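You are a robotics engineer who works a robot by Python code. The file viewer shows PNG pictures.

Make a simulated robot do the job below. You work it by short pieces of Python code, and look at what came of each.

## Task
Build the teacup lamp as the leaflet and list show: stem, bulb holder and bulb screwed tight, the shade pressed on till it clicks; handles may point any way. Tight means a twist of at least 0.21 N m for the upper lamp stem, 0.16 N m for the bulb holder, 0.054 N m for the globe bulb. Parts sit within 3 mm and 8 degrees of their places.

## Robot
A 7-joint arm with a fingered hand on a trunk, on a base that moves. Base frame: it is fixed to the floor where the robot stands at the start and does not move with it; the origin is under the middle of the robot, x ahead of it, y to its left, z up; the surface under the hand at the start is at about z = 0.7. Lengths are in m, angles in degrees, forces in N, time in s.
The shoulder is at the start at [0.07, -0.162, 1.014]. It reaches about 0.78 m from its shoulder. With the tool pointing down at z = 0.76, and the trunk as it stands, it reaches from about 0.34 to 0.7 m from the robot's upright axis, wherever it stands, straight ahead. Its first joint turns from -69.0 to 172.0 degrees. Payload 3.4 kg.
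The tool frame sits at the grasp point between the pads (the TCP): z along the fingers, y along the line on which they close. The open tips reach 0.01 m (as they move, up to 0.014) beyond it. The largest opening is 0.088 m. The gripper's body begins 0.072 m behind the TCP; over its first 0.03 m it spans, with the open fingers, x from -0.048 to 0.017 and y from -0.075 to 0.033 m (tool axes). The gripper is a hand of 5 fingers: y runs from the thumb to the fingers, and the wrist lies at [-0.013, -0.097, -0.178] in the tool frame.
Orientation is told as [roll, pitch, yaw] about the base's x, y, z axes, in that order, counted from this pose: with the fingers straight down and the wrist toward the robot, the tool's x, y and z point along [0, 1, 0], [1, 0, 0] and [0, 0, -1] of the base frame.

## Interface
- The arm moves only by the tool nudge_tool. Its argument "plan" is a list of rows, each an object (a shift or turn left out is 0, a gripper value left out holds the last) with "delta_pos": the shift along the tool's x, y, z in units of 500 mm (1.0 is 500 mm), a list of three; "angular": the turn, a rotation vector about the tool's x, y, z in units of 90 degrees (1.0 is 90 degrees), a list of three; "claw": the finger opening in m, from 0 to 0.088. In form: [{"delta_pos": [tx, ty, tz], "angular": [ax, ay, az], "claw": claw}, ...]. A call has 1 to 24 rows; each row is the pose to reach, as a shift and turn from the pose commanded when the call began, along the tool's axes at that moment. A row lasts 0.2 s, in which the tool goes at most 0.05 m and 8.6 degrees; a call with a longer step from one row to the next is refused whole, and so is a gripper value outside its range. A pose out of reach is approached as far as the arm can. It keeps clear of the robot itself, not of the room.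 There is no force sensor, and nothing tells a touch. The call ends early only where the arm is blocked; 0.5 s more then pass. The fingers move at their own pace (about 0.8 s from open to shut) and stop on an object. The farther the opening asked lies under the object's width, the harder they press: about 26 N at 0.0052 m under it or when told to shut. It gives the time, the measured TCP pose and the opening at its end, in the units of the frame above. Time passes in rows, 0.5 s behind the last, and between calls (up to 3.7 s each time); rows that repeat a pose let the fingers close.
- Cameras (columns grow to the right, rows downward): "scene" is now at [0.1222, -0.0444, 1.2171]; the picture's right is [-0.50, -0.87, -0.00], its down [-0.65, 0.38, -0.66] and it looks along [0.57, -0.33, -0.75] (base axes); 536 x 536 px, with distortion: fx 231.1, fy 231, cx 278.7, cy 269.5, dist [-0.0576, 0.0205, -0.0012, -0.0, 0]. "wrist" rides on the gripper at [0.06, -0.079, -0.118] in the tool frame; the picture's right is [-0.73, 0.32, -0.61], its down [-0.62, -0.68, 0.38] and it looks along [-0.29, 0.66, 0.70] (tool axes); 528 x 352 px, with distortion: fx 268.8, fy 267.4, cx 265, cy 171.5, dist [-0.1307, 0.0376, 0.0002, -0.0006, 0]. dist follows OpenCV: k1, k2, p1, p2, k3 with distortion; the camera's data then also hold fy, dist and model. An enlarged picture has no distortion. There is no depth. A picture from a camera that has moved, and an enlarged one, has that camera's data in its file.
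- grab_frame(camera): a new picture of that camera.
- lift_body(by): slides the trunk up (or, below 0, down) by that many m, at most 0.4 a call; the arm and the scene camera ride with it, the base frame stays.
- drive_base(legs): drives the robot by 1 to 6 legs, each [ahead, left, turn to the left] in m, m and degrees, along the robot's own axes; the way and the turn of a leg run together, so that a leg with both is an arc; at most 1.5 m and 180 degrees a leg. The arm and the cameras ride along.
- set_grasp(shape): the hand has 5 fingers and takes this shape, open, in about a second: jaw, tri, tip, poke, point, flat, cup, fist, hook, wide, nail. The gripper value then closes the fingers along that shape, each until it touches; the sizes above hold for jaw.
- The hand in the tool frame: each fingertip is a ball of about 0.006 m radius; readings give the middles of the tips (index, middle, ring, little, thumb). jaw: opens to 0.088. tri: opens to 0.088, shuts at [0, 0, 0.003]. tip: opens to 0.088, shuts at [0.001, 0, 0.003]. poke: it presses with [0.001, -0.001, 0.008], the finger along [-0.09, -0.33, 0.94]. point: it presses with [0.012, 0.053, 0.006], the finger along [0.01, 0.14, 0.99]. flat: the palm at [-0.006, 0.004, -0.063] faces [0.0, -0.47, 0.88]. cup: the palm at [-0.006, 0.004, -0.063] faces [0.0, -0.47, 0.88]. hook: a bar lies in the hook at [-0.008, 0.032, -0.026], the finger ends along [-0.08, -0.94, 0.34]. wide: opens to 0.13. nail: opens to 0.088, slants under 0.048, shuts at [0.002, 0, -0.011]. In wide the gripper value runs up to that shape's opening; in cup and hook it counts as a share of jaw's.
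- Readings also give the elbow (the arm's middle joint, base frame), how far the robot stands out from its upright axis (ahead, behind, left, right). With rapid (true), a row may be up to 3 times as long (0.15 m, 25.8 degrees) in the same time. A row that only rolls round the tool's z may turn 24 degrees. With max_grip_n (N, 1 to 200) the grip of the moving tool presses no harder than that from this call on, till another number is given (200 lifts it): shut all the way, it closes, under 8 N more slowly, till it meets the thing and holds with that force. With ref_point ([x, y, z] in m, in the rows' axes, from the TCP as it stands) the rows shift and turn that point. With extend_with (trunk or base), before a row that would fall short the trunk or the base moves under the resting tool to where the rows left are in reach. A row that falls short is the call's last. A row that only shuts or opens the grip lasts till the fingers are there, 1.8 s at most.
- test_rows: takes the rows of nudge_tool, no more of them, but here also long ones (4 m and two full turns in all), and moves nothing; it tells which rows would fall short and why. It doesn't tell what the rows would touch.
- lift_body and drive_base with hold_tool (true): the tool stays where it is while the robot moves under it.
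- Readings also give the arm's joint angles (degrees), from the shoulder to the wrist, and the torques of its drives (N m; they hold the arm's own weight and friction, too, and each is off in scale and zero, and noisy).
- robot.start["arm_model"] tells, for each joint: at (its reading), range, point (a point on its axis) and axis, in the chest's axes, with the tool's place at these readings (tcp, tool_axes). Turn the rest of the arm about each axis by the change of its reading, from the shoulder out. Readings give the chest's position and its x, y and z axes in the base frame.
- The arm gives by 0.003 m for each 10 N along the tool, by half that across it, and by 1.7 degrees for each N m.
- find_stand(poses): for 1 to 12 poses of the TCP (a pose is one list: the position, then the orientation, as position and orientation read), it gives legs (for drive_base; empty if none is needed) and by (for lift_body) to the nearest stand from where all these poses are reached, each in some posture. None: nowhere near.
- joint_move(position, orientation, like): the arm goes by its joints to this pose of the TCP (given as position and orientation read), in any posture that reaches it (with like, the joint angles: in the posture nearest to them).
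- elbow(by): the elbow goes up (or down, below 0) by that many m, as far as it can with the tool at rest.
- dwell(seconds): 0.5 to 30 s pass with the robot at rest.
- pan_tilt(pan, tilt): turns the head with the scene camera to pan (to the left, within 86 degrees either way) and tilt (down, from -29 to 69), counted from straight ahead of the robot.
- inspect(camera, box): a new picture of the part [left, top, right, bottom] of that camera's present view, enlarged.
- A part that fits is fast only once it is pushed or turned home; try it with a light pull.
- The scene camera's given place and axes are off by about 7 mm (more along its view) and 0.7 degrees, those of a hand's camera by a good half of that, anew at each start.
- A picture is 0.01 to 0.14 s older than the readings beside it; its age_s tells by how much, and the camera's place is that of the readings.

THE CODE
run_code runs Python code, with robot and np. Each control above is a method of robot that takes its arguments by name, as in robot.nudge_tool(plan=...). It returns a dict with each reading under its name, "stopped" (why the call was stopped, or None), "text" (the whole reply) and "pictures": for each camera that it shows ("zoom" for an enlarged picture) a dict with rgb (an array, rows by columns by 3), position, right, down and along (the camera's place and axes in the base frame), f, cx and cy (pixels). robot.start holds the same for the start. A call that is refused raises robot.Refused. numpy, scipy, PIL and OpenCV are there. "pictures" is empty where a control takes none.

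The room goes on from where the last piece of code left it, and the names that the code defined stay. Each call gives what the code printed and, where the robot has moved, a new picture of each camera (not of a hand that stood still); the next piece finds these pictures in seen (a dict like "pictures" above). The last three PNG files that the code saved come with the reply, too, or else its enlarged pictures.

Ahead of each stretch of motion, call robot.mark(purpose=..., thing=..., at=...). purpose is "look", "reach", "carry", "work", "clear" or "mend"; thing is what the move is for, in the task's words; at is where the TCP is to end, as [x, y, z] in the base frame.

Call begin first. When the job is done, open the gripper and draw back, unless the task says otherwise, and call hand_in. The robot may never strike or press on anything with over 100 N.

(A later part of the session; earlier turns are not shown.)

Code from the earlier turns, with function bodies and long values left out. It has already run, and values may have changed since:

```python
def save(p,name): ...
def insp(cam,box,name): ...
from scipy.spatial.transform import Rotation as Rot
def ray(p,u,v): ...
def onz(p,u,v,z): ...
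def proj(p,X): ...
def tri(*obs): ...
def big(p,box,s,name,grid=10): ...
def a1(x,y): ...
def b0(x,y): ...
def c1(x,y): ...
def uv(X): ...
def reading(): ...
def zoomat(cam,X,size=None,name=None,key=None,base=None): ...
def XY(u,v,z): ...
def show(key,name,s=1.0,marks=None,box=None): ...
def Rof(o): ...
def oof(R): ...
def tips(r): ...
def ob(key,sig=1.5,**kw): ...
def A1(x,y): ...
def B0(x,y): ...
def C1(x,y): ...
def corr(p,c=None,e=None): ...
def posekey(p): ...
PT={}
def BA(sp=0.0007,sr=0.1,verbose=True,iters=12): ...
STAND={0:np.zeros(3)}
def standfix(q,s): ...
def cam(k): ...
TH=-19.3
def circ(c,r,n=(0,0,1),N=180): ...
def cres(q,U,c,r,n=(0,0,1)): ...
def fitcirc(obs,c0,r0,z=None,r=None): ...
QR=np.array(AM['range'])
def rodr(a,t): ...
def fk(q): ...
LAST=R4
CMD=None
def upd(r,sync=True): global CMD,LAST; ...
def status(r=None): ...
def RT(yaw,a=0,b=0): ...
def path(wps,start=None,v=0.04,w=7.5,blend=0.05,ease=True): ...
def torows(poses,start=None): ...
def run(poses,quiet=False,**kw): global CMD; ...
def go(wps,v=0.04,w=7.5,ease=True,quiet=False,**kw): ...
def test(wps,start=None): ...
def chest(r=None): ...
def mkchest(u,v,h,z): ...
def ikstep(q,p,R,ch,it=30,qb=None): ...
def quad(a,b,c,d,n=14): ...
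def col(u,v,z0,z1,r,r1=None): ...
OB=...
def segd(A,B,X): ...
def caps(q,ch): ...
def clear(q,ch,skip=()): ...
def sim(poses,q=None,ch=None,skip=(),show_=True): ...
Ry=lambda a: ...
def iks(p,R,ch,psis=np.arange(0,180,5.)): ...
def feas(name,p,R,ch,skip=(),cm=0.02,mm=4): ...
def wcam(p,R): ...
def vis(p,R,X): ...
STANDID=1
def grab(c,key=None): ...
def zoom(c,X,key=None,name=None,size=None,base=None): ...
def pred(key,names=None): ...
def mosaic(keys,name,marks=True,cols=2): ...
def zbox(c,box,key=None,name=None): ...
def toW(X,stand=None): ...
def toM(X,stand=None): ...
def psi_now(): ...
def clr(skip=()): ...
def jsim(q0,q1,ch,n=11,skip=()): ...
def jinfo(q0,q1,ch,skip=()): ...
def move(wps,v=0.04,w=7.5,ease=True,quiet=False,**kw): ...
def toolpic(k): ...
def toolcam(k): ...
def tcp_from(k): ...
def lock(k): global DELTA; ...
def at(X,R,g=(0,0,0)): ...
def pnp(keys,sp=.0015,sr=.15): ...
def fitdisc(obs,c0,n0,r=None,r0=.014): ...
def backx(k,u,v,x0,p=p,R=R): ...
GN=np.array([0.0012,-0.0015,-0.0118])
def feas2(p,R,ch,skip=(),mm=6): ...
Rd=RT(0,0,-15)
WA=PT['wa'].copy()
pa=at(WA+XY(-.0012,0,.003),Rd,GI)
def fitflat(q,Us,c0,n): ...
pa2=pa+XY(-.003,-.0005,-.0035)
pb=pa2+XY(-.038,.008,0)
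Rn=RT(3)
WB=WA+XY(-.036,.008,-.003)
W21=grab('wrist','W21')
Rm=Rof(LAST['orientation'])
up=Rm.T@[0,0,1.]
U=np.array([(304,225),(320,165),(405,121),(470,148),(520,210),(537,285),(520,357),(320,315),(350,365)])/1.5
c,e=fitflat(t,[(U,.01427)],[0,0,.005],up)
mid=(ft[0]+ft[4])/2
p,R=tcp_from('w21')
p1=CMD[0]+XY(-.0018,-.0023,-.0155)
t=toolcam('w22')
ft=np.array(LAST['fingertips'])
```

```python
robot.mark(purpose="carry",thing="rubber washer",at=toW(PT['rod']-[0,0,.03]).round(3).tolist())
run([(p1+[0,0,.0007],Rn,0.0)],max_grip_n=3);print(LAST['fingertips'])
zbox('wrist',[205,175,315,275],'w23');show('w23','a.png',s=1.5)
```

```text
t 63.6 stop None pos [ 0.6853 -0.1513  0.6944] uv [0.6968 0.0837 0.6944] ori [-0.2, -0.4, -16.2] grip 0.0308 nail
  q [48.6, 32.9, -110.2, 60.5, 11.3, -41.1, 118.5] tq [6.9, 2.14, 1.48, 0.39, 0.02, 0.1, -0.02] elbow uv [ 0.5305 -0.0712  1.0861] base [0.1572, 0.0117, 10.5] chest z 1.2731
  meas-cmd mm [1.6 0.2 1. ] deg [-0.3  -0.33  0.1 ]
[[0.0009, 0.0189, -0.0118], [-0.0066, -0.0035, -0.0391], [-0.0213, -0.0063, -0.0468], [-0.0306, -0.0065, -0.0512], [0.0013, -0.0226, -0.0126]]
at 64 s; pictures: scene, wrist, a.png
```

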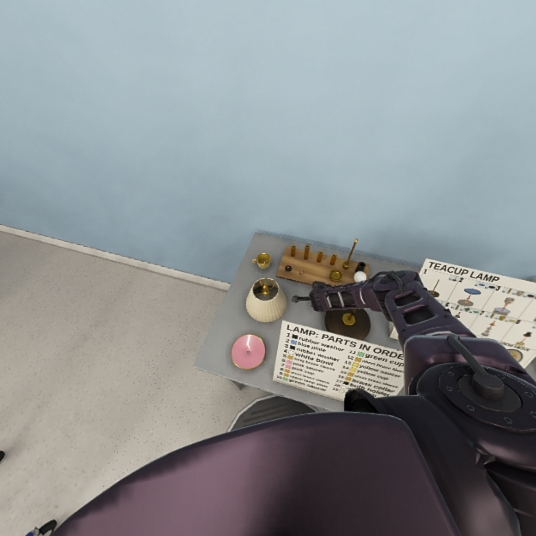

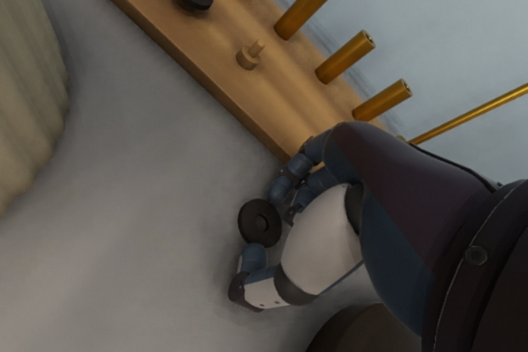

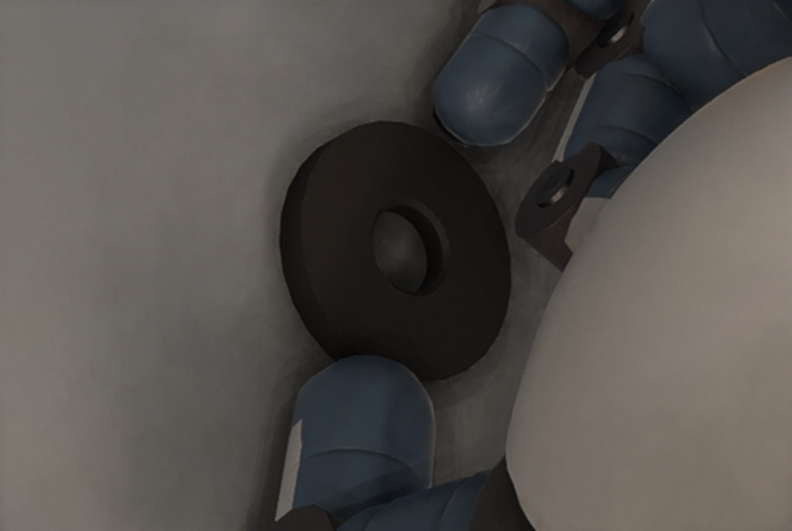

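```python
p1=CMD[0]+[0,0,.0008]
run([(p1,Rn,0.0)]*3,max_grip_n=4);print(LAST['fingertips'])
zbox('wrist',[205,175,315,275],'w23');show('w23','a.png',s=1.5)
```

```text
t 64.6 stop None pos [ 0.6845 -0.1515  0.6958] uv [0.6961 0.0833 0.6958] ori [-0.1, -0.3, -16.1] grip 0.0228 nail
  q [48.7, 33.1, -110.2, 61.0, 11.2, -41.3, 118.5] tq [8.46, 3.68, 1.38, 0.36, -0.01, -0.11, -0.04] elbow uv [ 0.5292 -0.0683  1.0847] base [0.1572, 0.0117, 10.5] chest z 1.2732
  meas-cmd mm [0.8 0.  1.6] deg [-0.18 -0.26  0.2 ]
[[0.0018, 0.0159, -0.0116], [-0.0062, -0.0031, -0.0445], [-0.0216, -0.0062, -0.0505], [-0.0299, -0.0077, -0.0549], [0.0024, -0.0184, -0.0113]]
at 65 s; pictures: scene, wrist, a.png
```

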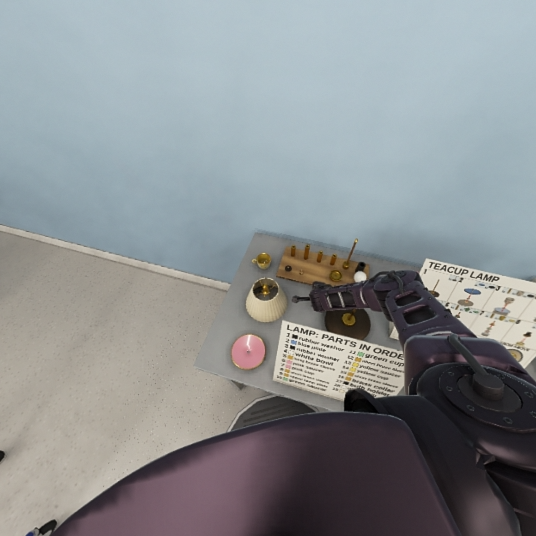

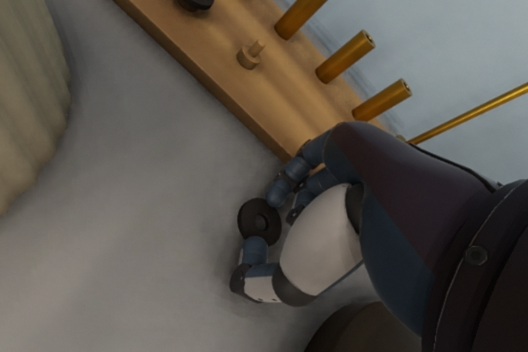

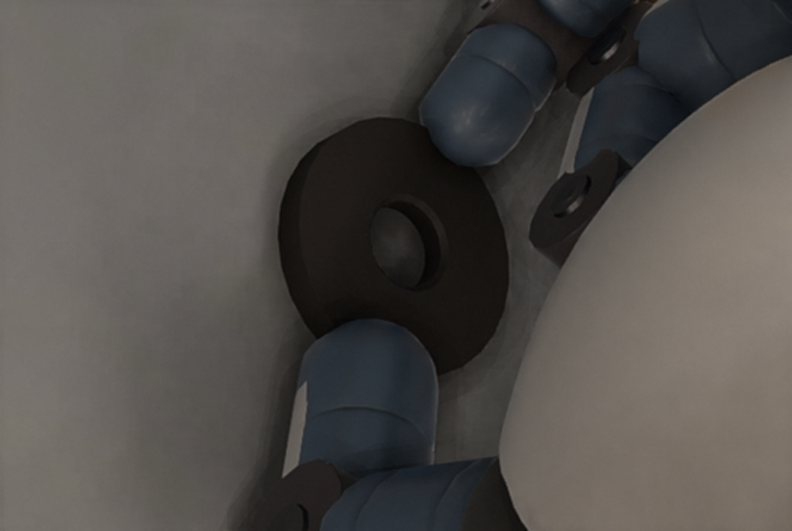

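```python
run([(p1+[0,0,z],Rn,0.0) for z in (.006,.014,.02)]);print(LAST['fingertips'])
zbox('wrist',[205,175,315,275],'w24');show('w24','a.png',s=1.5)
```

```text
t 65.6 stop None pos [ 0.6856 -0.1516  0.7122] uv [0.6972 0.0835 0.7122] ori [-0.2, -0.3, -16.1] grip 0.0219 nail
  q [50.6, 35.8, -109.9, 66.9, 12.2, -44.4, 117.0] tq [9.93, 3.6, 2.63, 0.43, -0.27, -0.27, 0.0] elbow uv [ 0.5372 -0.0812  1.0972] base [0.1572, 0.0117, 10.5] chest z 1.2734
  meas-cmd mm [ 1.9 -0.1 -2. ] deg [-0.28 -0.23  0.2 ]
[[0.0027, 0.0175, -0.0102], [-0.007, -0.0033, -0.0455], [-0.0206, -0.0049, -0.0526], [-0.0301, -0.0061, -0.0569], [0.0024, -0.0184, -0.0113]]
at 66 s; pictures: scene, wrist, a.png
```

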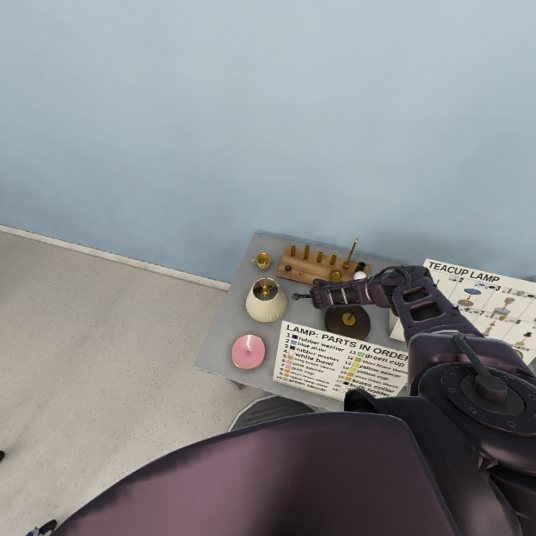

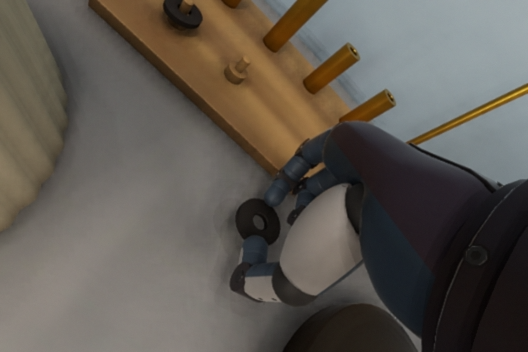

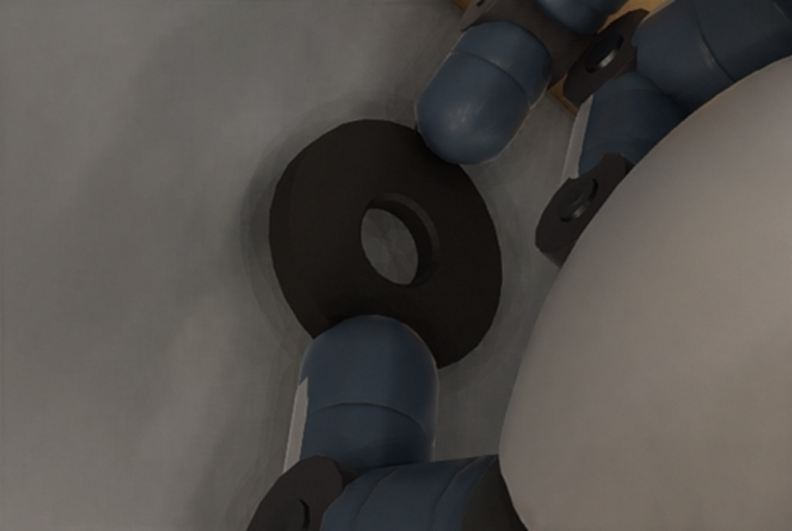

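```python
t=toolcam('w24')
U=np.array([(290,215),(310,155),(385,120),(480,195),(501,265),(485,325),(455,360),(305,295)])/1.5
c,n,e=fitdisc([(t,U,.01427)],[0,0,-.008],[0,0,1.]);print(c,n,e);c,e=fitflat(t,[(U,.01427)],[0,0,-.008],[0,0,-1.]);print(c,e)
GW=c+[0,0,.0032];Rr=RT(45);rod=PT['rod'];DELTA=np.array([-.0004,0,.001])
move([(XY(.688,.065,.87),RT(20)),(XY(.65,-.01,.925),RT(38)),(at(rod+[0,0,.010],Rr,GW),Rr)],v=.044,w=8);clr(('lamp',));print(LAST['fingertips'])
W25=grab('wrist','W25');S25=grab('scene','S25');zbox('wrist',[195,175,325,300],'w25');zoom('scene',rod,'s25',base=S25)
show('w25','a.png',s=1.5,marks=proj(cam('w25'),rod));show('s25','b.png',s=4,box=(180,170,360,350),marks=proj(cam('s25'),rod));print(pred('W25'),pred('s25'))
```

```text
[ 0.      0.0017 -0.0025] [-0.0244  0.0225  0.9994] 0.0001086424303077595
[ 0.0008  0.0006 -0.004 ] 0.00016417331893348288
t 68.6 stop None pos [ 0.5795 -0.2537  0.9115] uv [ 0.6308 -0.0479  0.9115] ori [-0.1, -0.1, 25.5] grip 0.0217 nail
  q [86.2, 89.3, -127.6, 117.5, 33.9, -22.5, 48.3] tq [3.76, 0.44, 3.55, 0.95, -0.15, 0.36, 0.03] elbow uv [ 0.46   -0.3     1.2507] base [0.1572, 0.0117, 10.5] chest z 1.2698
  meas-cmd mm [2.9 0.9 1.6] deg [-0.05 -0.13 -0.2 ]
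  psi 118.0 {'list': (0.078, 'cam')}
[[0.0039, 0.0154, -0.01], [-0.007, -0.0033, -0.0455], [-0.0206, -0.0049, -0.0526], [-0.0301, -0.0061, -0.0569], [0.0014, -0.0189, -0.0117]]
{'bulb': (286.1, 242.1), 'colh': (255.4, 194.0), 'disc': (157.1, 265.3), 'hold': (314.5, 235.8), 'peg1': (221.2, 87.8), 'peg2': (229.2, 115.3), 'rBL': (259.8, 86.0), 'rBR': (317.7, 258.5), 'rFR': (247.6, 288.4), 'rod': (244.2, 231.1), 'sl1': (268.3, 83.3), 'sl2': (285.4, 102.8), 'sl3': (288.0, 137.4), 'sl4': (298.8, 167.5), 'stem': (370.5, 173.4), 'tabBL': (254.6, 40.9), 'rFL': (190.6, 73.2), 'footBL': (291.3, 336.9), 'wa': (203.5, 164.1)} {'bulb': (246.3, 158.8), 'colh': (101.0, 152.9), 'disc': (181.8, 404.1), 'hold': (258.4, 83.7), 'rBR': (300.9, 85.7), 'rFR': (286.9, 275.2), 'rod': (269.1, 266.4), 'sl3': (15.4, 14.2), 'sl4': (96.8, 31.6), 'footBL': (429.0, 243.1)}
at 69 s; pictures: scene, wrist, a.png, b.png
```

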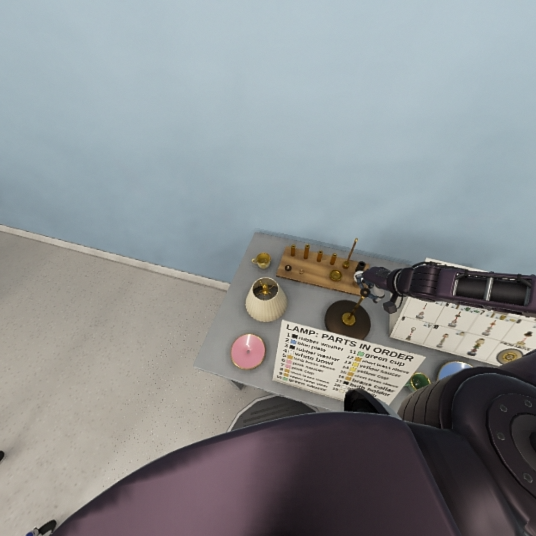

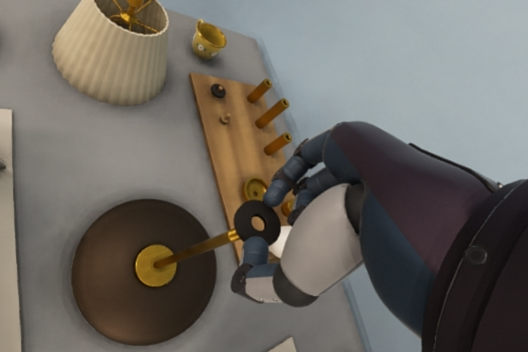

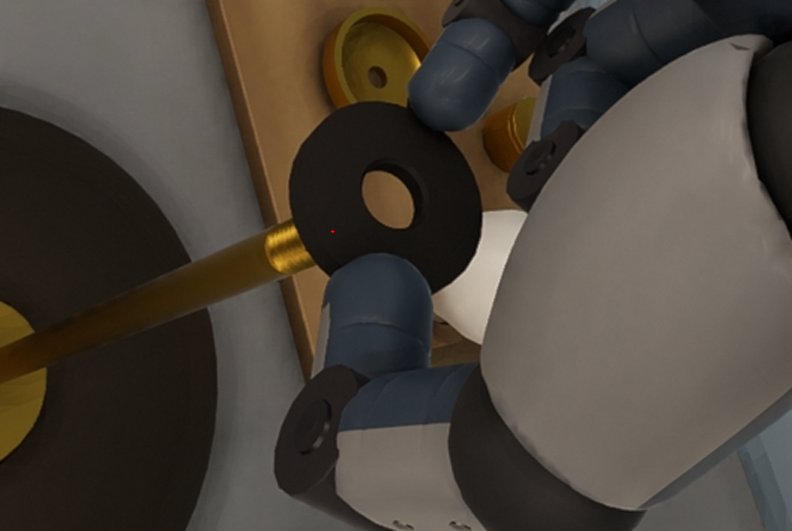

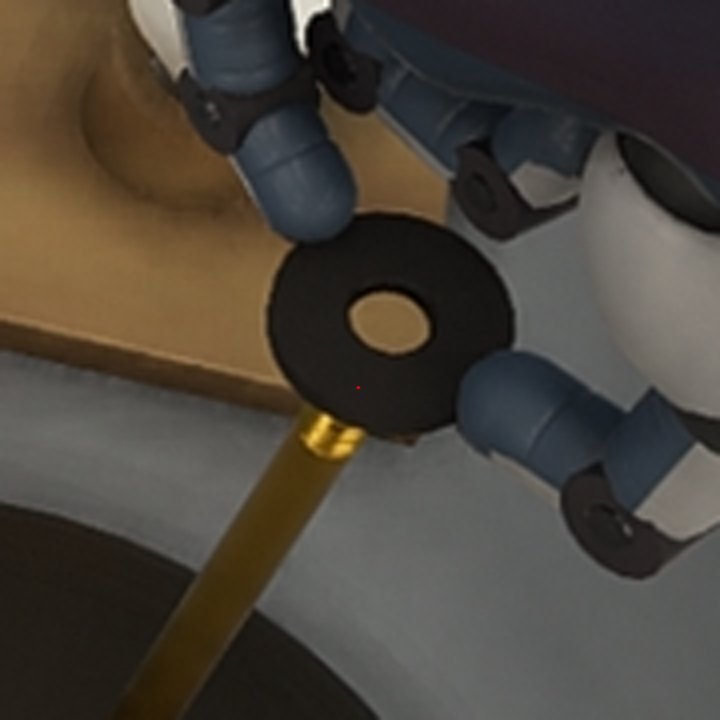

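```python
def align(views,zh):
    """views: (key, two pixels on the rod's axis, pixel of the hole); returns the horizontal shift that puts the hole on the rod"""
    A=[];b=[]
    for k,a,b_,h in views:
        q=cam(k);o,d1=ray(q,*a);_,d2=ray(q,*b_);n=np.cross(d1,d2);n/=np.linalg.norm(n)
        _,dh=ray(q,*h);H=o+dh*(zh-o[2])/dh[2];s=(H-o)@n
        A.append(n[:2]);b.append(-s);print('  ',k,'normal uv',uv(n).round(2),'off mm %.2f'%(s*1000))
    x=np.linalg.lstsq(np.array(A),np.array(b),rcond=None)[0];x=np.r_[x,0];print('   shift uv mm',(uv(x)*1000).round(2));return x
def px(x,y,s=1.,l=0,t=0): return ((x+.5)/s-.5+l,(y+.5)/s-.5+t)
dx=align([('w25',px(25,358,1.5),px(285,250,1.5),px(389,199,1.5)),('s25',px(150,715,4,180,170),px(333,438,4,180,170),px(390,322,4,180,170))],.912)
print(uv(tri((cam('w25'),*px(389,199,1.5)),(cam('s25'),*px(390,322,4,180,170)))[0]),uv(rod))
```

```text
w25 normal uv [ 0.12 -0.99  0.  ] off mm -1.01
   s25 normal uv [-0.39 -0.92 -0.01] off mm -1.86
   shift uv mm [-1.85 -1.24  0.  ]
[ 0.6287 -0.0476  0.915 ] [ 0.6286 -0.0486  0.8997]
at 69 s; pictures: none, as the robot has not moved
```

```python
p1=CMD[0]+XY(-.001,-.0012,-.0115)
run([(p1+[0,0,.004],Rr,None),(p1,Rr,None)])
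zbox('wrist',[215,195,303,254],'w26');zoom('scene',rod,'s26')
show('w26','a.png',s=1.5,marks=proj(cam('w26'),rod));show('s26','b.png',s=6,box=(220,210,330,320),marks=proj(cam('s26'),rod))
```

```text
t 69.3 stop None pos [ 0.5772 -0.2543  0.8979] uv [ 0.6288 -0.0492  0.8979] ori [0.0, 0.0, 25.5] grip 0.0217 nail
  q [83.8, 87.6, -128.2, 116.0, 26.7, -20.7, 55.5] tq [3.87, 1.2, 3.36, 0.91, -0.13, 0.28, 0.03] elbow uv [ 0.4654 -0.2969  1.2491] base [0.1572, 0.0117, 10.5] chest z 1.2698
  meas-cmd mm [ 1.9  1.1 -0.5] deg [ 0.   0.  -0.2]
at 69 s; pictures: scene, wrist, a.png, b.png
```

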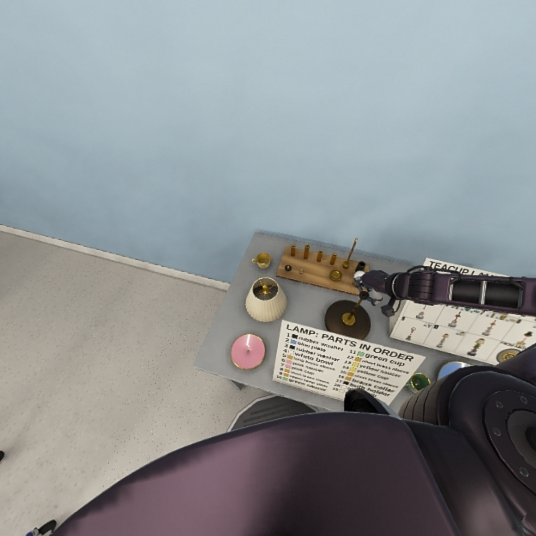

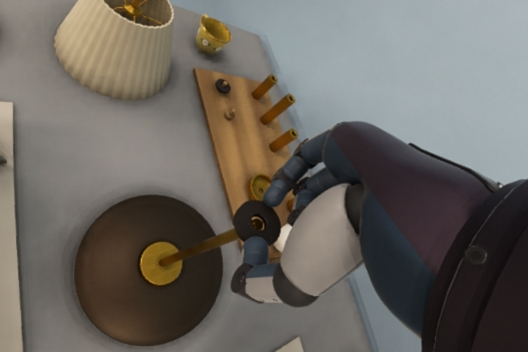

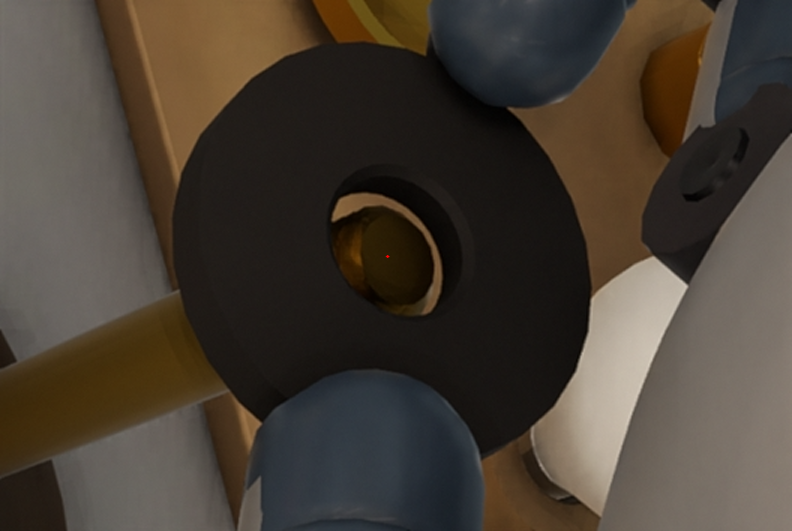

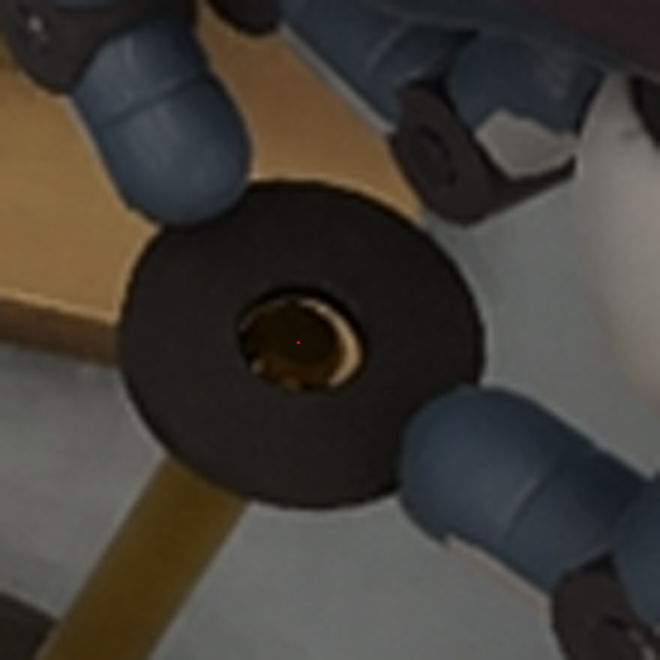

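```python
GW=np.array([0.0008,0.001,-0.002]);X0=CMD[0]+Rr@GW
Rb=RT(45,24);zb=PT['disc'][2]+.005+(X0[2]-.9015)
print(feas2(np.r_[X0[:2],zb]-Rb@GW,Rb,chest(),('lamp',)))
def down(z,R): return np.r_[X0[:2],z]-R@GW
move([(down(X0[2]-.007,Rr),Rr,None,.005),(down(X0[2]-.016,RT(45,16)),RT(45,16),None,.01),(down(X0[2]-.035,Rb),Rb,None,.015),(down(zb+.02,Rb),Rb,None,.025),(down(zb,Rb),Rb,None,.01)],w=6);clr(('lamp',))
zbox('wrist',[165,150,365,300],'w27');show('w27','a.png',s=1.5)
```

```text
[(45, -0.032, 18), (60, -0.021, 26), (75, -0.007, 34), (90, 0.009, 41), (105, 0.025, 24), (105, 0.025, 48), (120, 0.039, 51), (135, 0.041, 52), (150, 0.041, 20), (150, 0.041, 28), (165, 0.041, 7)]
t 74.6 stop None pos [ 0.5749 -0.2544  0.7314] uv [ 0.6267 -0.0501  0.7314] ori [23.7, -0.3, 25.7] grip 0.0067 nail
  q [2.0, 50.1, -29.4, 59.9, 121.0, -38.1, -60.4] tq [4.76, 9.52, 2.68, 1.86, 0.39, 0.02, 0.06] elbow uv [ 0.4263 -0.2247  1.0606] base [0.1572, 0.0117, 10.4] chest z 1.2702
  meas-cmd mm [-0.   0.2 -1.1] deg [-0.14 -0.4  -0.  ]
  psi 91.0 {'list': (0.009, 'fore'), 'leaf': (0.042, 'wrist')}
at 75 s; pictures: scene, wrist, a.png
```

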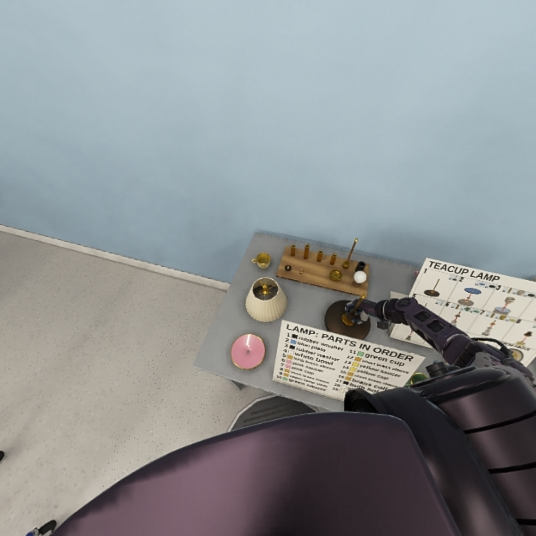

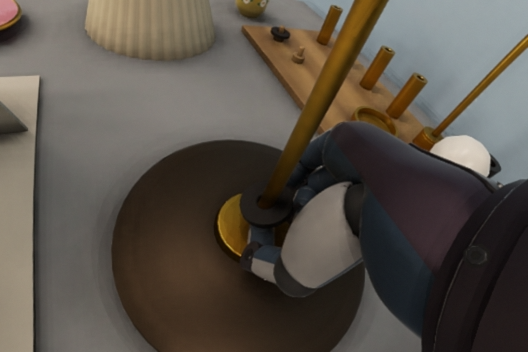

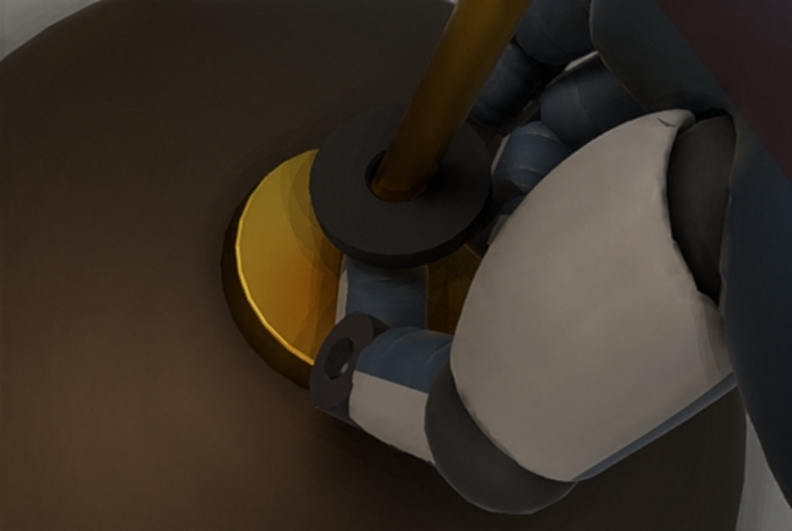

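```python
robot.mark(purpose="clear",thing="rubber washer",at=(CMD[0]+[0,0,.1]).round(3).tolist())
run([(CMD[0],CMD[1],0.046)],max_grip_n=200)
S28=grab('scene','S28');zbox('wrist',[165,150,365,300],'w28');zoom('scene',PT['listTR'],'s28l',base=S28);zoom('scene',PT['listTL'],'s28r',base=S28)
show('w28','a.png',s=1.5);mosaic(['s28l','s28r'],'b.png')
def pinv_sim(q,poses,ch,Wd,k=0.,qb=None,rw=0.3,lam=1e-4):
    c,Rc=ch;q=np.array(q,float);Q=[]
    for p,R,*_ in poses:
        pt=Rc.T@(p-c);Rt=Rc.T@R
        for it in range(8):
            pp,RR,ps,ax=fk(q);e=np.r_[pt-pp,rw*Rot.from_matrix(Rt@RR.T).as_rotvec()]
            J=np.r_[np.cross(ax,pp-ps).T,rw*ax.T];Wt=np.diag(Wd);Ji=Wt@J.T@np.linalg.inv(J@Wt@J.T+lam*np.eye(6))
            dq=Ji@e
            if k and it<2: dq+=(np.eye(7)-Ji@J)@(k*np.radians(qb-q))
            q=q+np.degrees(dq*min(1,.1/np.abs(dq).max()))
        Q.append(q)
    return np.array(Q)
def posefromq(q,ch): pp,RR,_,_=fk(np.array(q));return ch[1]@pp+ch[0],ch[1]@RR
ch=chest()
cases=[([83.8,87.6,-128.2,116.0,26.7,-20.7,55.5],[2.0,50.1,-29.4,59.9,121.0,-38.1,-60.4],lambda a,b:[(a[0]-[0,0,.035],b[1]),b]),
([17.9,112.3,-5.9,116.5,99.2,-57.9,26.4],[-17.7,129.8,4.1,93.3,87.5,-61.3,58.6],None),
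([25.1,78.7,-16.6,126.3,60.9,-76.6,44.8],[54.5,42.8,-63.2,81.3,37.4,-61.2,50.1],None),
([80.9,44.4,-107.6,81.4,48.1,-45.7,70.8],[68.6,37.3,-108.1,65.7,40.0,-34.5,76.2],None),
([68.6,37.3,-108.1,65.7,40.0,-34.5,76.2],[70.3,32.6,-131.4,50.6,73.0,3.3,72.4],None),
([68.0,42.9,-109.7,63.3,64.6,-10.7,64.0],[87.1,92.3,-105.2,104.7,117.7,-52.1,-10.4],lambda a,b:[(a[0]+[0,0,.12],a[1]),b]),
([50.6,35.8,-109.9,66.9,12.2,-44.4,117.0],[86.2,89.3,-127.6,117.5,33.9,-22.5,48.3],lambda a,b:[(a[0]+[0,0,.16],a[1]),b]),
([69.7,47.4,-114.1,87.0,46.1,-49.9,96.2],[57.8,36.8,-114.3,65.4,43.8,-37.7,96.8],None)]
for q0,q1,f in cases:
    a,b=posefromq(q0,ch),posefromq(q1,ch);ps_=path(f(a,b) if f else [b],start=a,v=.015,w=3)
    print(np.array(q1),pinv_sim(q0,ps_,ch,np.ones(7))[-1].round())
```

```text
t 76.4 stop None pos [ 0.5749 -0.2556  0.7326] uv [ 0.6271 -0.0512  0.7326] ori [23.7, -0.3, 25.7] grip 0.0467 nail
  q [1.7, 50.3, -29.3, 60.3, 121.1, -37.9, -60.3] tq [3.91, 10.4, 3.15, 1.6, 0.48, -0.22, -0.06] elbow uv [ 0.4262 -0.2276  1.0609] base [0.1572, 0.0117, 10.5] chest z 1.2702
  meas-cmd mm [-0.  -1.   0.1] deg [-0.14 -0.4  -0.  ]
s28l {'blueh': (499.5, 473.7), 'gcup': (241.1, 420.2), 'listTR': (266.0, 270.1)}
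s28r {'listTL': (268.5, 268.7), 'pinkh': (66.9, 460.4), 'rFL': (232.9, 7.5), 'wa': (474.9, 87.8)}
[  2.   50.1 -29.4  59.9 121.  -38.1 -60.4] [  61.   47. -159.   60.   76.   46.   51.]
[-17.7 129.8   4.1  93.3  87.5 -61.3  58.6] [-18. 130.   3.  93.  88. -61.  59.]
[ 54.5  42.8 -63.2  81.3  37.4 -61.2  50.1] [ 42.  35. -39.  81.  28. -69.  37.]
[  68.6   37.3 -108.1   65.7   40.   -34.5   76.2] [  69.   37. -108.   66.   40.  -35.   76.]
[  70.3   32.6 -131.4   50.6   73.     3.3   72.4] [  71.   32. -133.   51.   76.    4.   70.]
[  87.1   92.3 -105.2  104.7  117.7  -52.1  -10.4] [  88.   92. -106.  105.  118.  -52.  -10.]
[  86.2   89.3 -127.6  117.5   33.9  -22.5   48.3] [  80.   89. -122.  118.   34.  -23.   48.]
[  57.8   36.8 -114.3   65.4   43.8  -37.7   96.8] [  58.   37. -114.   65.   44.  -38.   97.]
at 76 s; pictures: scene, wrist, a.png, b.png
```

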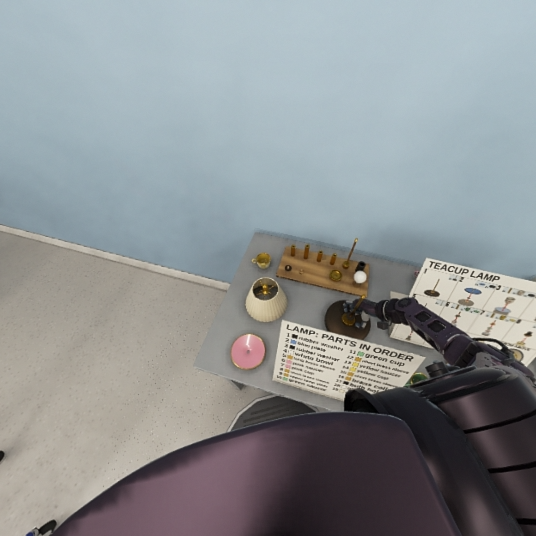

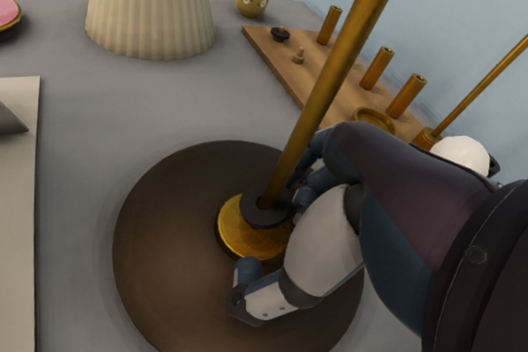

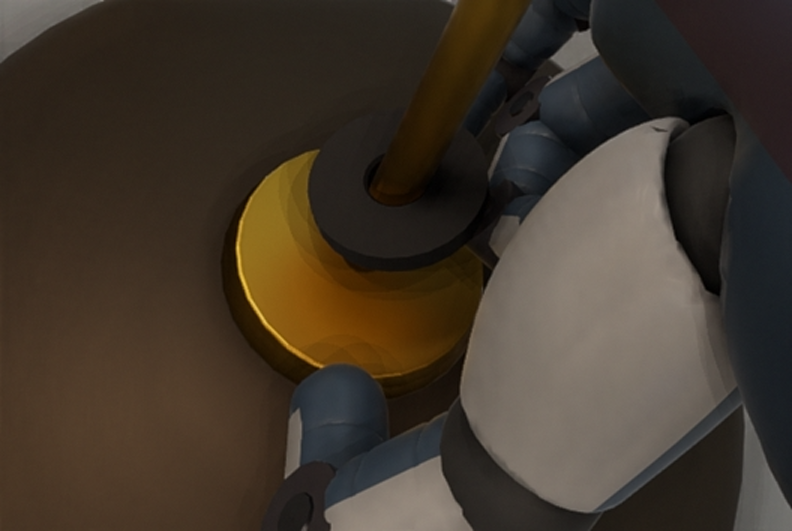

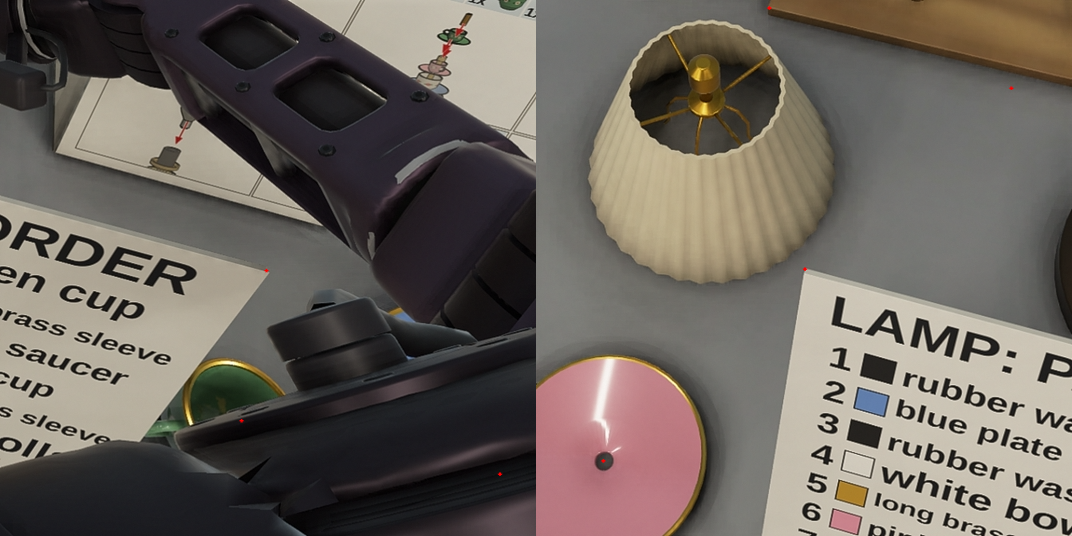

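```python
def RP(h,beta,roll=0): return RT(h+180,0,-(90-beta))@Rot.from_euler('z',roll,degrees=True).as_matrix()
def hd(h): return XY(np.cos(np.radians(h)),np.sin(np.radians(h)),0)
def margin(Q): return np.minimum(Q-QR[:,0],QR[:,1]-Q).min()
def body(q,ch):
    """clearance of forearm, wrist and hand from the robot's own trunk"""
    C=caps(q,ch);c=ch[0];col_=np.array([[c[0],c[1],z] for z in np.arange(.5,c[2]+.3,.03)])
    return min(segd(A,B,col_)-r-.14 for k,(A,B,r) in C.items() if k!='upper')
def evalpath(q0,poses,ch,skip=(),step=2):
    Q=pinv_sim(q0,poses,ch,np.ones(7));w=(9,)
    for q in list(Q[::step])+[Q[-1]]:
        w=min(w,min((float(v[0]),k,v[1]) for k,v in clear(q,ch,skip).items()),(round(body(q,ch),3),'self',''))
    e=max(np.linalg.norm(posefromq(q,ch)[0]-p[0]) for q,p in zip(Q,poses))
    return Q,round(margin(Q)),w,round(e,4)
PC=XY(.494,-.428,.717);rod=PT['rod']
def plateseq(h0,h1):
    g=PC-.068*hd(h0)-[0,0,.006]
    return [(g-.05*hd(h0)+[0,0,.08],RP(h0,25)),(g,RP(h0,25)),(g+[0,0,.08],RP(h0,0)),(XY(.55,-.30,.93),RP(50,0)),(rod-.068*hd(h1)+[0,0,.03],RP(h1,0)),(np.r_[rod[:2],.748]-.068*hd(h1),RP(h1,0)),(np.r_[rod[:2],.748]-.11*hd(h1),RP(h1,0))]
res=[]
for u0 in (.0,.08):
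 for v0 in (-.2,-.35):
  for h in (0,30):
   for z in (1.1,1.2,1.27):
    ch=mkchest(u0,v0,h,z);sq=plateseq(15,68)
    if not iks(*sq[5],ch,np.array([60.])) : continue
    ps_=path(sq[1:],start=sq[0],v=.05,w=10)
    for ps0,q,m in iks(*sq[0],ch,np.array([20,50,80.])):
        if m<8 or q[1]>90: continue
        Q,mg,w,e=evalpath(q,ps_,ch,('lamp',),3)
        if mg>3 and e<.002: res.append((w,mg,(u0,v0,h,z),ps0,q.round(),Q[-1].round()))
for r_ in sorted(res,key=lambda x:-x[0][0])[:15]: print(r_)
```

```text
((0.037, 'list', 'wrist'), 13, (0.0, -0.2, 30, 1.2), np.float64(80.0), array([ -55.,   20.,   36.,  123., -139.,   52.,   -2.]), array([ 11.,  35., -18.,  65., -86.,  38., -73.]))
((0.037, 'list', 'wrist'), 10, (0.08, -0.2, 0, 1.2), np.float64(50.0), array([ -37.,   19.,   16.,  130., -148.,   69.,  -15.]), array([  19.,   10.,  -29.,   67., -113.,   49.,  -69.]))
((0.037, 'list', 'wrist'), 7, (0.08, -0.2, 0, 1.2), np.float64(80.0), array([ -42.,   44.,    2.,  130., -153.,   54.,   13.]), array([  26.,   18.,  -49.,   67., -100.,   37.,  -64.]))
((0.037, 'list', 'wrist'), 11, (0.08, -0.2, 30, 1.2), np.float64(80.0), array([-57.,  -2.,  45., 128.,  47., -55., 155.]), array([ -7.,  29.,  -5.,  86.,  75., -40., 118.]))
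((0.037, 'list', 'wrist'), 11, (0.08, -0.2, 30, 1.2), np.float64(80.0), array([ -57.,   -2.,   45.,  128., -133.,   55.,  -25.]), array([  -7.,   29.,   -5.,   86., -105.,   40.,  -62.]))
((0.037, 'list', 'wrist'), 16, (0.08, -0.2, 30, 1.27), np.float64(80.0), array([-52.,  -2.,  40., 113.,  46., -46., 148.]), array([ -1.,  21.,  -3.,  64.,  86., -40.,  93.]))
((0.037, 'list', 'wrist'), 16, (0.08, -0.2, 30, 1.27), np.float64(80.0), array([ -52.,   -2.,   40.,  113., -134.,   46.,  -32.]), array([ -1.,  21.,  -3.,  64., -94.,  40., -87.]))
((np.float64(0.016), 'self', ''), 11, (0.0, -0.2, 30, 1.2), np.float64(50.0), array([-38.,   2.,  51., 123.,  42., -71., 154.]), array([ 10.,  22.,   6.,  65.,  73., -54., 104.]))
((np.float64(0.016), 'self', ''), 11, (0.0, -0.2, 30, 1.2), np.float64(50.0), array([ -38.,    2.,   51.,  123., -138.,   71.,  -26.]), array([  10.,   22.,    6.,   65., -107.,   54.,  -76.]))
at 76 s; pictures: none, as the robot has not moved
```

```python
def plan(wps,skip=(),v=.04,w=7.5):
    Q,mg,w_,e=evalpath(LAST['joint angles'],path(wps,v=v,w=w),chest(),skip,1);print('plan: end q',Q[-1].round(),'margin',mg,'clear',w_,'err',e);return mg,w_[0]
p0=CMD[0];Rb=CMD[1]
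wp=[(p0+.028*hd(-55)+[0,0,.003],Rb,None,.015),(p0+.04*hd(-60)+[0,0,.08],RT(40,20),None),(XY(.63,-.12,.97),RT(15,0),0.088)]
plan(wp,('lamp',))
```

```text
plan: end q [ 17. 106. -61. 128.  19. -33.  92.] margin 16 clear (0.011, 'list', 'fore') err 0.0153
at 76 s; pictures: none, as the robot has not moved
```

```python
def pinv_sim(q,poses,ch,Wd,k=0.,qb=None,rw=0.3,lam=1e-4):
    c,Rc=ch;q=np.array(q,float);Q=[]
    for p,R,*_ in poses:
        pt=Rc.T@(p-c);Rt=Rc.T@R
        for it in range(40):
            pp,RR,ps,ax=fk(q);e=np.r_[pt-pp,rw*Rot.from_matrix(Rt@RR.T).as_rotvec()]
            if np.linalg.norm(e)<2e-4: break
            J=np.r_[np.cross(ax,pp-ps).T,rw*ax.T];dq=J.T@np.linalg.solve(J@J.T+lam*np.eye(6),e)
            q=q+np.degrees(dq*min(1,.06/np.abs(dq).max()))
        Q.append(q)
    return np.array(Q)
def trace(wps,skip=(),v=.04,w=7.5,q=None,ch=None,start=None,step=1):
    ch=ch or chest();ps_=path(wps,start=start,v=v,w=w);Q=pinv_sim(LAST['joint angles'] if q is None else q,ps_,ch,None)
    for q,p in list(zip(Q,ps_))[::-1][::step][::-1]: print(uv(p[0]).round(3),q.round(),sorted((float(x[0]),k,x[1]) for k,x in clear(q,ch,skip).items())[:2])
    return Q
wp=[(p0+.028*hd(-55)+[0,0,.003],Rb,None,.015),(p0+.04*hd(-65)+[0,0,.08],RT(45,24),None),(XY(.63,-.12,.95),RT(35,20),0.088)]
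Q=trace(wp,('lamp',))
ch2=mkchest(.08,-.2,30,1.27);sq=plateseq(15,72)
for ps0,q,m in iks(*sq[0],ch2,np.array([70,80.,90])):
    if q[5]<0 and q[1]<90: print(ps0,q.round(),jinfo(Q[-1],q,ch2))
```

```text
[ 0.629 -0.053  0.733] [  2.  50. -29.  59. 121. -39. -61.] [(0.011, 'list', 'fore'), (0.038, 'leaf', 'wrist')]
[ 0.635 -0.062  0.734] [  3.  50. -29.  56. 122. -41. -63.] [(0.015, 'list', 'fore'), (0.03, 'leaf', 'wrist')]
[ 0.641 -0.072  0.745] [  3.  52. -28.  57. 123. -43. -62.] [(0.023, 'leaf', 'wrist'), (0.026, 'list', 'fore')]
[ 0.643 -0.079  0.771] [  0.  57. -27.  63. 124. -42. -58.] [(0.027, 'leaf', 'wrist'), (0.048, 'list', 'fore')]
[ 0.643 -0.086  0.807] [ -5.  64. -25.  73. 126. -38. -53.] [(0.039, 'leaf', 'wrist'), (0.072, 'list', 'cam')]
[ 0.641 -0.094  0.843] [-13.  72. -22.  82. 130. -33. -49.] [(0.054, 'leaf', 'palm2'), (0.079, 'list', 'cam')]
[ 0.637 -0.103  0.879] [-29.  81. -12.  91. 140. -25. -51.] [(0.065, 'leaf', 'palm2'), (0.091, 'list', 'cam')]
[ 0.634 -0.111  0.914] [-69.  81.  32.  98. 131. -24. -39.] [(0.077, 'leaf', 'palm2'), (0.111, 'list', 'cam')]
[ 0.631 -0.118  0.94 ] [-77.  76.  45. 103. 119. -28. -27.] [(0.088, 'leaf', 'palm2'), (0.129, 'list', 'cam')]
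[ 0.63 -0.12  0.95] [-79.  75.  49. 105. 116. -29. -23.] [(0.093, 'leaf', 'palm2'), (0.137, 'list', 'cam')]
70.0 [-46.  -7.  47. 113.  47. -53. 140.] (np.float64(0.076), np.float64(0.792), np.float64(0.313), (0.139, 'leaf', 'palm2'))
80.0 [-52.  -2.  40. 113.  46. -46. 148.] (np.float64(0.065), np.float64(0.792), np.float64(0.298), (0.139, 'leaf', 'palm2'))
90.0 [-56.   4.  33. 113.  44. -40. 157.] (np.float64(0.055), np.float64(0.792), np.float64(0.288), (0.139, 'leaf', 'palm2'))
at 76 s; pictures: none, as the robot has not moved
```

```python
def basepose():
    x,y,h=LAST['robot x, y, heading'];return np.array([x,y,0]),h
def drivesim(u,v,h,skip=()):
    P_,h0=basepose();a=uv(toM(P_));q=np.array(LAST['joint angles']);z=LAST['chest position'][2];w=(9,);leg=9
    for s_ in np.linspace(0,1,15):
        uu,vv=a[0]+(u-a[0])*s_,a[1]+(v-a[1])*s_;ch=mkchest(uu,vv,(h0-TH)+(h-h0+TH)*s_,z)
        C=clear(q,ch,skip);w=min(w,min((float(x[0]),k,x[1]) for k,x in C.items()))
        pp,RR=posefromq(q,ch);F=pp+np.array(LAST['fingertips'])@RR.T
        for n,X in OB.items():
            if n not in skip: w=min(w,(round(float(np.linalg.norm(X[:,None]-F,axis=2).min()-.008),3),n,'tips'))
        for L in ((.375,.36),(.375,.40),(.375,-.64),(.375,-.68),(.36,-.78)): leg=min(leg,np.hypot(uu-L[0],vv-L[1])-.261)
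    print('drive clearance',w,'legs',round(leg,3));return w[0],leg
def drive(u,v,h,**kw):
    global STANDID
    P_,h0=basepose();d=(toW(XY(u,v,0))-P_)[:2];turn=h+TH-h0;a_=np.radians(h0+turn/2)
    leg=np.array([[np.cos(a_),np.sin(a_)],[-np.sin(a_),np.cos(a_)]])@d
    if abs(turn)>1: leg*=np.radians(turn/2)/np.sin(np.radians(turn/2))
    r=upd(robot.drive_base(legs=[[float(leg[0]),float(leg[1]),float(turn)]],**kw))
    STAND[STANDID+1]=STAND[STANDID].copy();STANDID+=1;status();print('  base uv',uv(toM(basepose()[0])),basepose()[1]-TH)
wp=[(p0+.028*hd(-58)+[0,0,.003],Rb,None,.015),(p0+.04*hd(-65)+[0,0,.08],RT(45,24),None),(XY(.632,-.11,.90),RT(42,22),0.088)]
move(wp);clr()
W29=grab('wrist','W29');zoom('wrist',PT['disc'],'w29',base=W29);zoom('scene',PT['disc'],'s29');mosaic(['w29','s29'],'a.png')
drivesim(.08,-.2,30)
```

```text
t 78.8 stop None pos [ 0.5623 -0.3116  0.8979] uv [ 0.6337 -0.1082  0.8979] ori [21.8, -0.1, 22.8] grip 0.0878 nail
  q [-52.4, 83.8, 11.5, 93.7, 143.8, -26.0, -53.5] tq [3.35, 7.45, 4.15, 0.18, 0.21, -0.09, -0.06] elbow uv [ 0.432  -0.3165  1.2293] base [0.1572, 0.0117, 10.5] chest z 1.2698
  meas-cmd mm [ 2.2  1.1 -2.1] deg [-0.15 -0.17  0.1 ]
  psi 120.0 {'leaf': (0.071, 'palm2'), 'lamp': (0.076, 'palm1')}
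w29 {'disc': (272.8, 174.7)}
s29 {'bulb': (333.7, 22.9), 'colh': (188.2, 17.0), 'disc': (269.1, 268.5), 'rFR': (374.4, 139.5), 'rod': (356.3, 130.6), 'footBL': (516.8, 107.3), 'wa': (82.2, 92.7)}
drive clearance (0.035, 'lamp', 'tips') legs 0.115
at 79 s; pictures: scene, wrist, a.png
```

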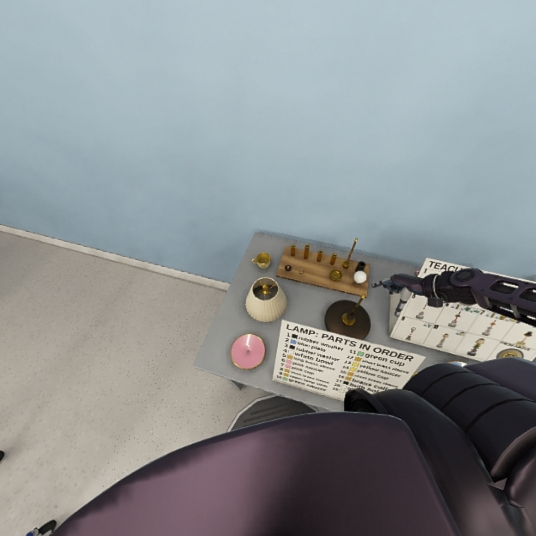

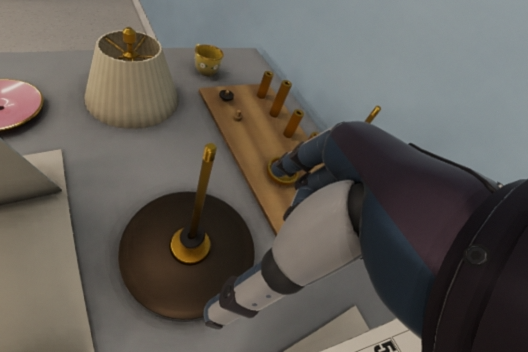

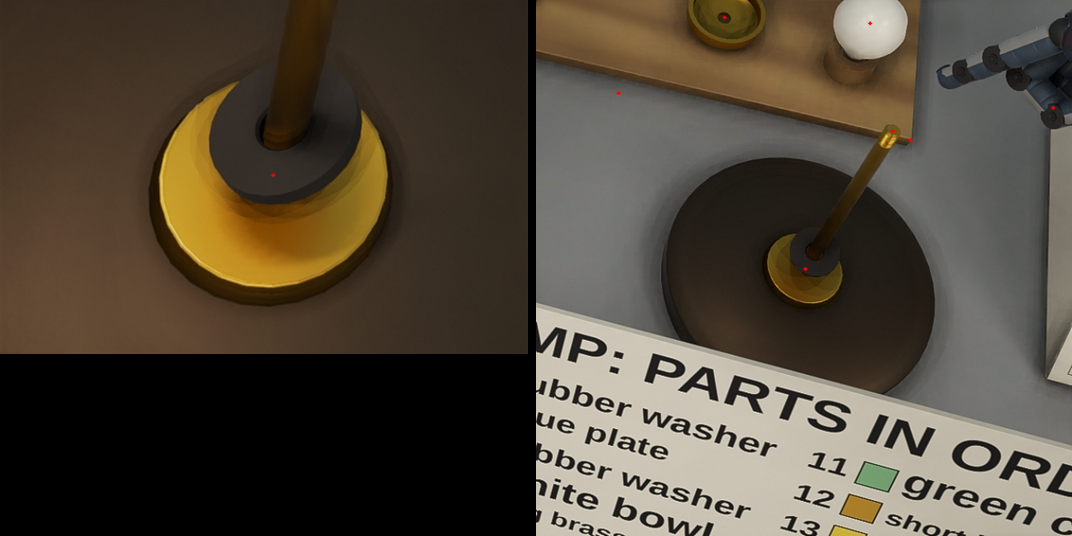

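```python
ob('w29',disc=(273,176));ob('W29',.7,rod=(210,149),peg1=(226,93),peg2=(238,113),sl1=(267,74),sl2=(287,84),sl3=(298,114),stem=(377,109));print(pred('W29'))
ob('s29',rod=(355,131),disc=(269,268),colh=(188,17))
pnp(['w29','W29']);pnp(['s29'])
c,n,e=fitdisc([('w29',[(210,140),(225,92),(262,194),(222,175),(300,190),(340,160),(358,115),(345,75)],.01427),('s29',[(254,252),(262,235),(303,252),(281,274),(262,268)],.01427)],PT['disc']+[0,0,.02],[0,0,1.])
print(uv(c),uv(n),np.degrees(np.arccos(n[2])),e,uv(PT['disc']))
o={'w29':[(160,190),(190,110),(388,170),(340,252),(270,287),(190,256)]};print(fitcirc(o,PT['disc'],.022,z=PT['disc'][2]))
```

```text
{'bulb': (316.6, 203.4), 'colh': (281.6, 172.4), 'disc': (190.3, 243.5), 'hold': (350.4, 195.1), 'peg1': (227.2, 91.1), 'peg2': (239.3, 110.7), 'pinkh': (0.3, 108.0), 'rBL': (266.9, 82.5), 'rBR': (367.9, 223.4), 'rFR': (291.6, 259.9), 'rod': (211.2, 146.8), 'sl1': (268.8, 73.8), 'sl2': (286.8, 82.9), 'sl3': (298.9, 112.6), 'sl4': (316.4, 135.6), 'stem': (377.9, 107.6), 'tabBL': (255.6, 49.9), 'rFL': (198.8, 88.6), 'footBL': (354.9, 306.1), 'wa': (225.1, 157.2)}
pnp [ 0.8 -0.8 -2.4] [0.05 0.03 0.08] res [-0.7  1.   0.8 -0.6  1.1 -1.2  1.1 -1.8  1.6  1.2 -1.4 -0.   0.1 -0.7
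 -1.  -0.4]
pnp [ 0.2 -0.1 -0.2] [-0.01  0.    0.  ] res [ 0.4 -0.3 -0.3  0.3 -0.2  0. ]
[ 0.6283 -0.0484  0.7556] [-0.194   0.2456  0.9498] 18.240486874807843 0.0005887866491064315 [ 0.6279 -0.0487  0.7307]
(array([ 0.5774, -0.2532,  0.7307]), np.float64(0.022020345399971133), np.float64(0.0005986511338830296))
at 79 s; pictures: none, as the robot has not moved
```

```python
lock('w29');GI=np.array(LAST['fingertips'][0]);print(GI)
Rt=RT(65,12);ax=np.r_[PT['rod'][:2],0]*.5+np.r_[PT['disc'][:2],0]*.5
def tipat(r,z): return at(ax+r*hd(-65)+[0,0,z],Rt,GI)
wp=[(tipat(.022,.80),Rt),(tipat(.0115,.768),Rt,None,.015),(tipat(.0115,.7405),Rt,None,.008)]
Q=trace(wp,('lamp',),step=2)
```

```text
delta mm [-1.5  0.5  0.2] rot [-0.11  0.23 -0.08]
[-0.0002  0.0489  0.0014]
[ 0.628 -0.111  0.873] [-30.  80. -10.  90. 139. -30. -58.] [(0.068, 'leaf', 'palm2'), (0.08, 'list', 'cam')]
[ 0.619 -0.112  0.821] [-14.  70. -20.  81. 125. -39. -66.] [(0.049, 'list', 'cam'), (0.059, 'leaf', 'palm2')]
[ 0.613 -0.108  0.785] [ -9.  64. -24.  75. 120. -41. -72.] [(0.04, 'list', 'cam'), (0.049, 'leaf', 'wrist')]
[ 0.611 -0.103  0.764] [ -6.  60. -25.  70. 118. -42. -74.] [(0.043, 'leaf', 'wrist'), (0.044, 'list', 'cam')]
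[ 0.611 -0.103  0.749] [ -5.  57. -25.  66. 118. -43. -77.] [(0.037, 'leaf', 'wrist'), (0.038, 'list', 'fore')]
[ 0.611 -0.103  0.742] [ -4.  56. -26.  64. 117. -44. -78.] [(0.033, 'leaf', 'wrist'), (0.033, 'list', 'fore')]
at 79 s; pictures: none, as the robot has not moved
```

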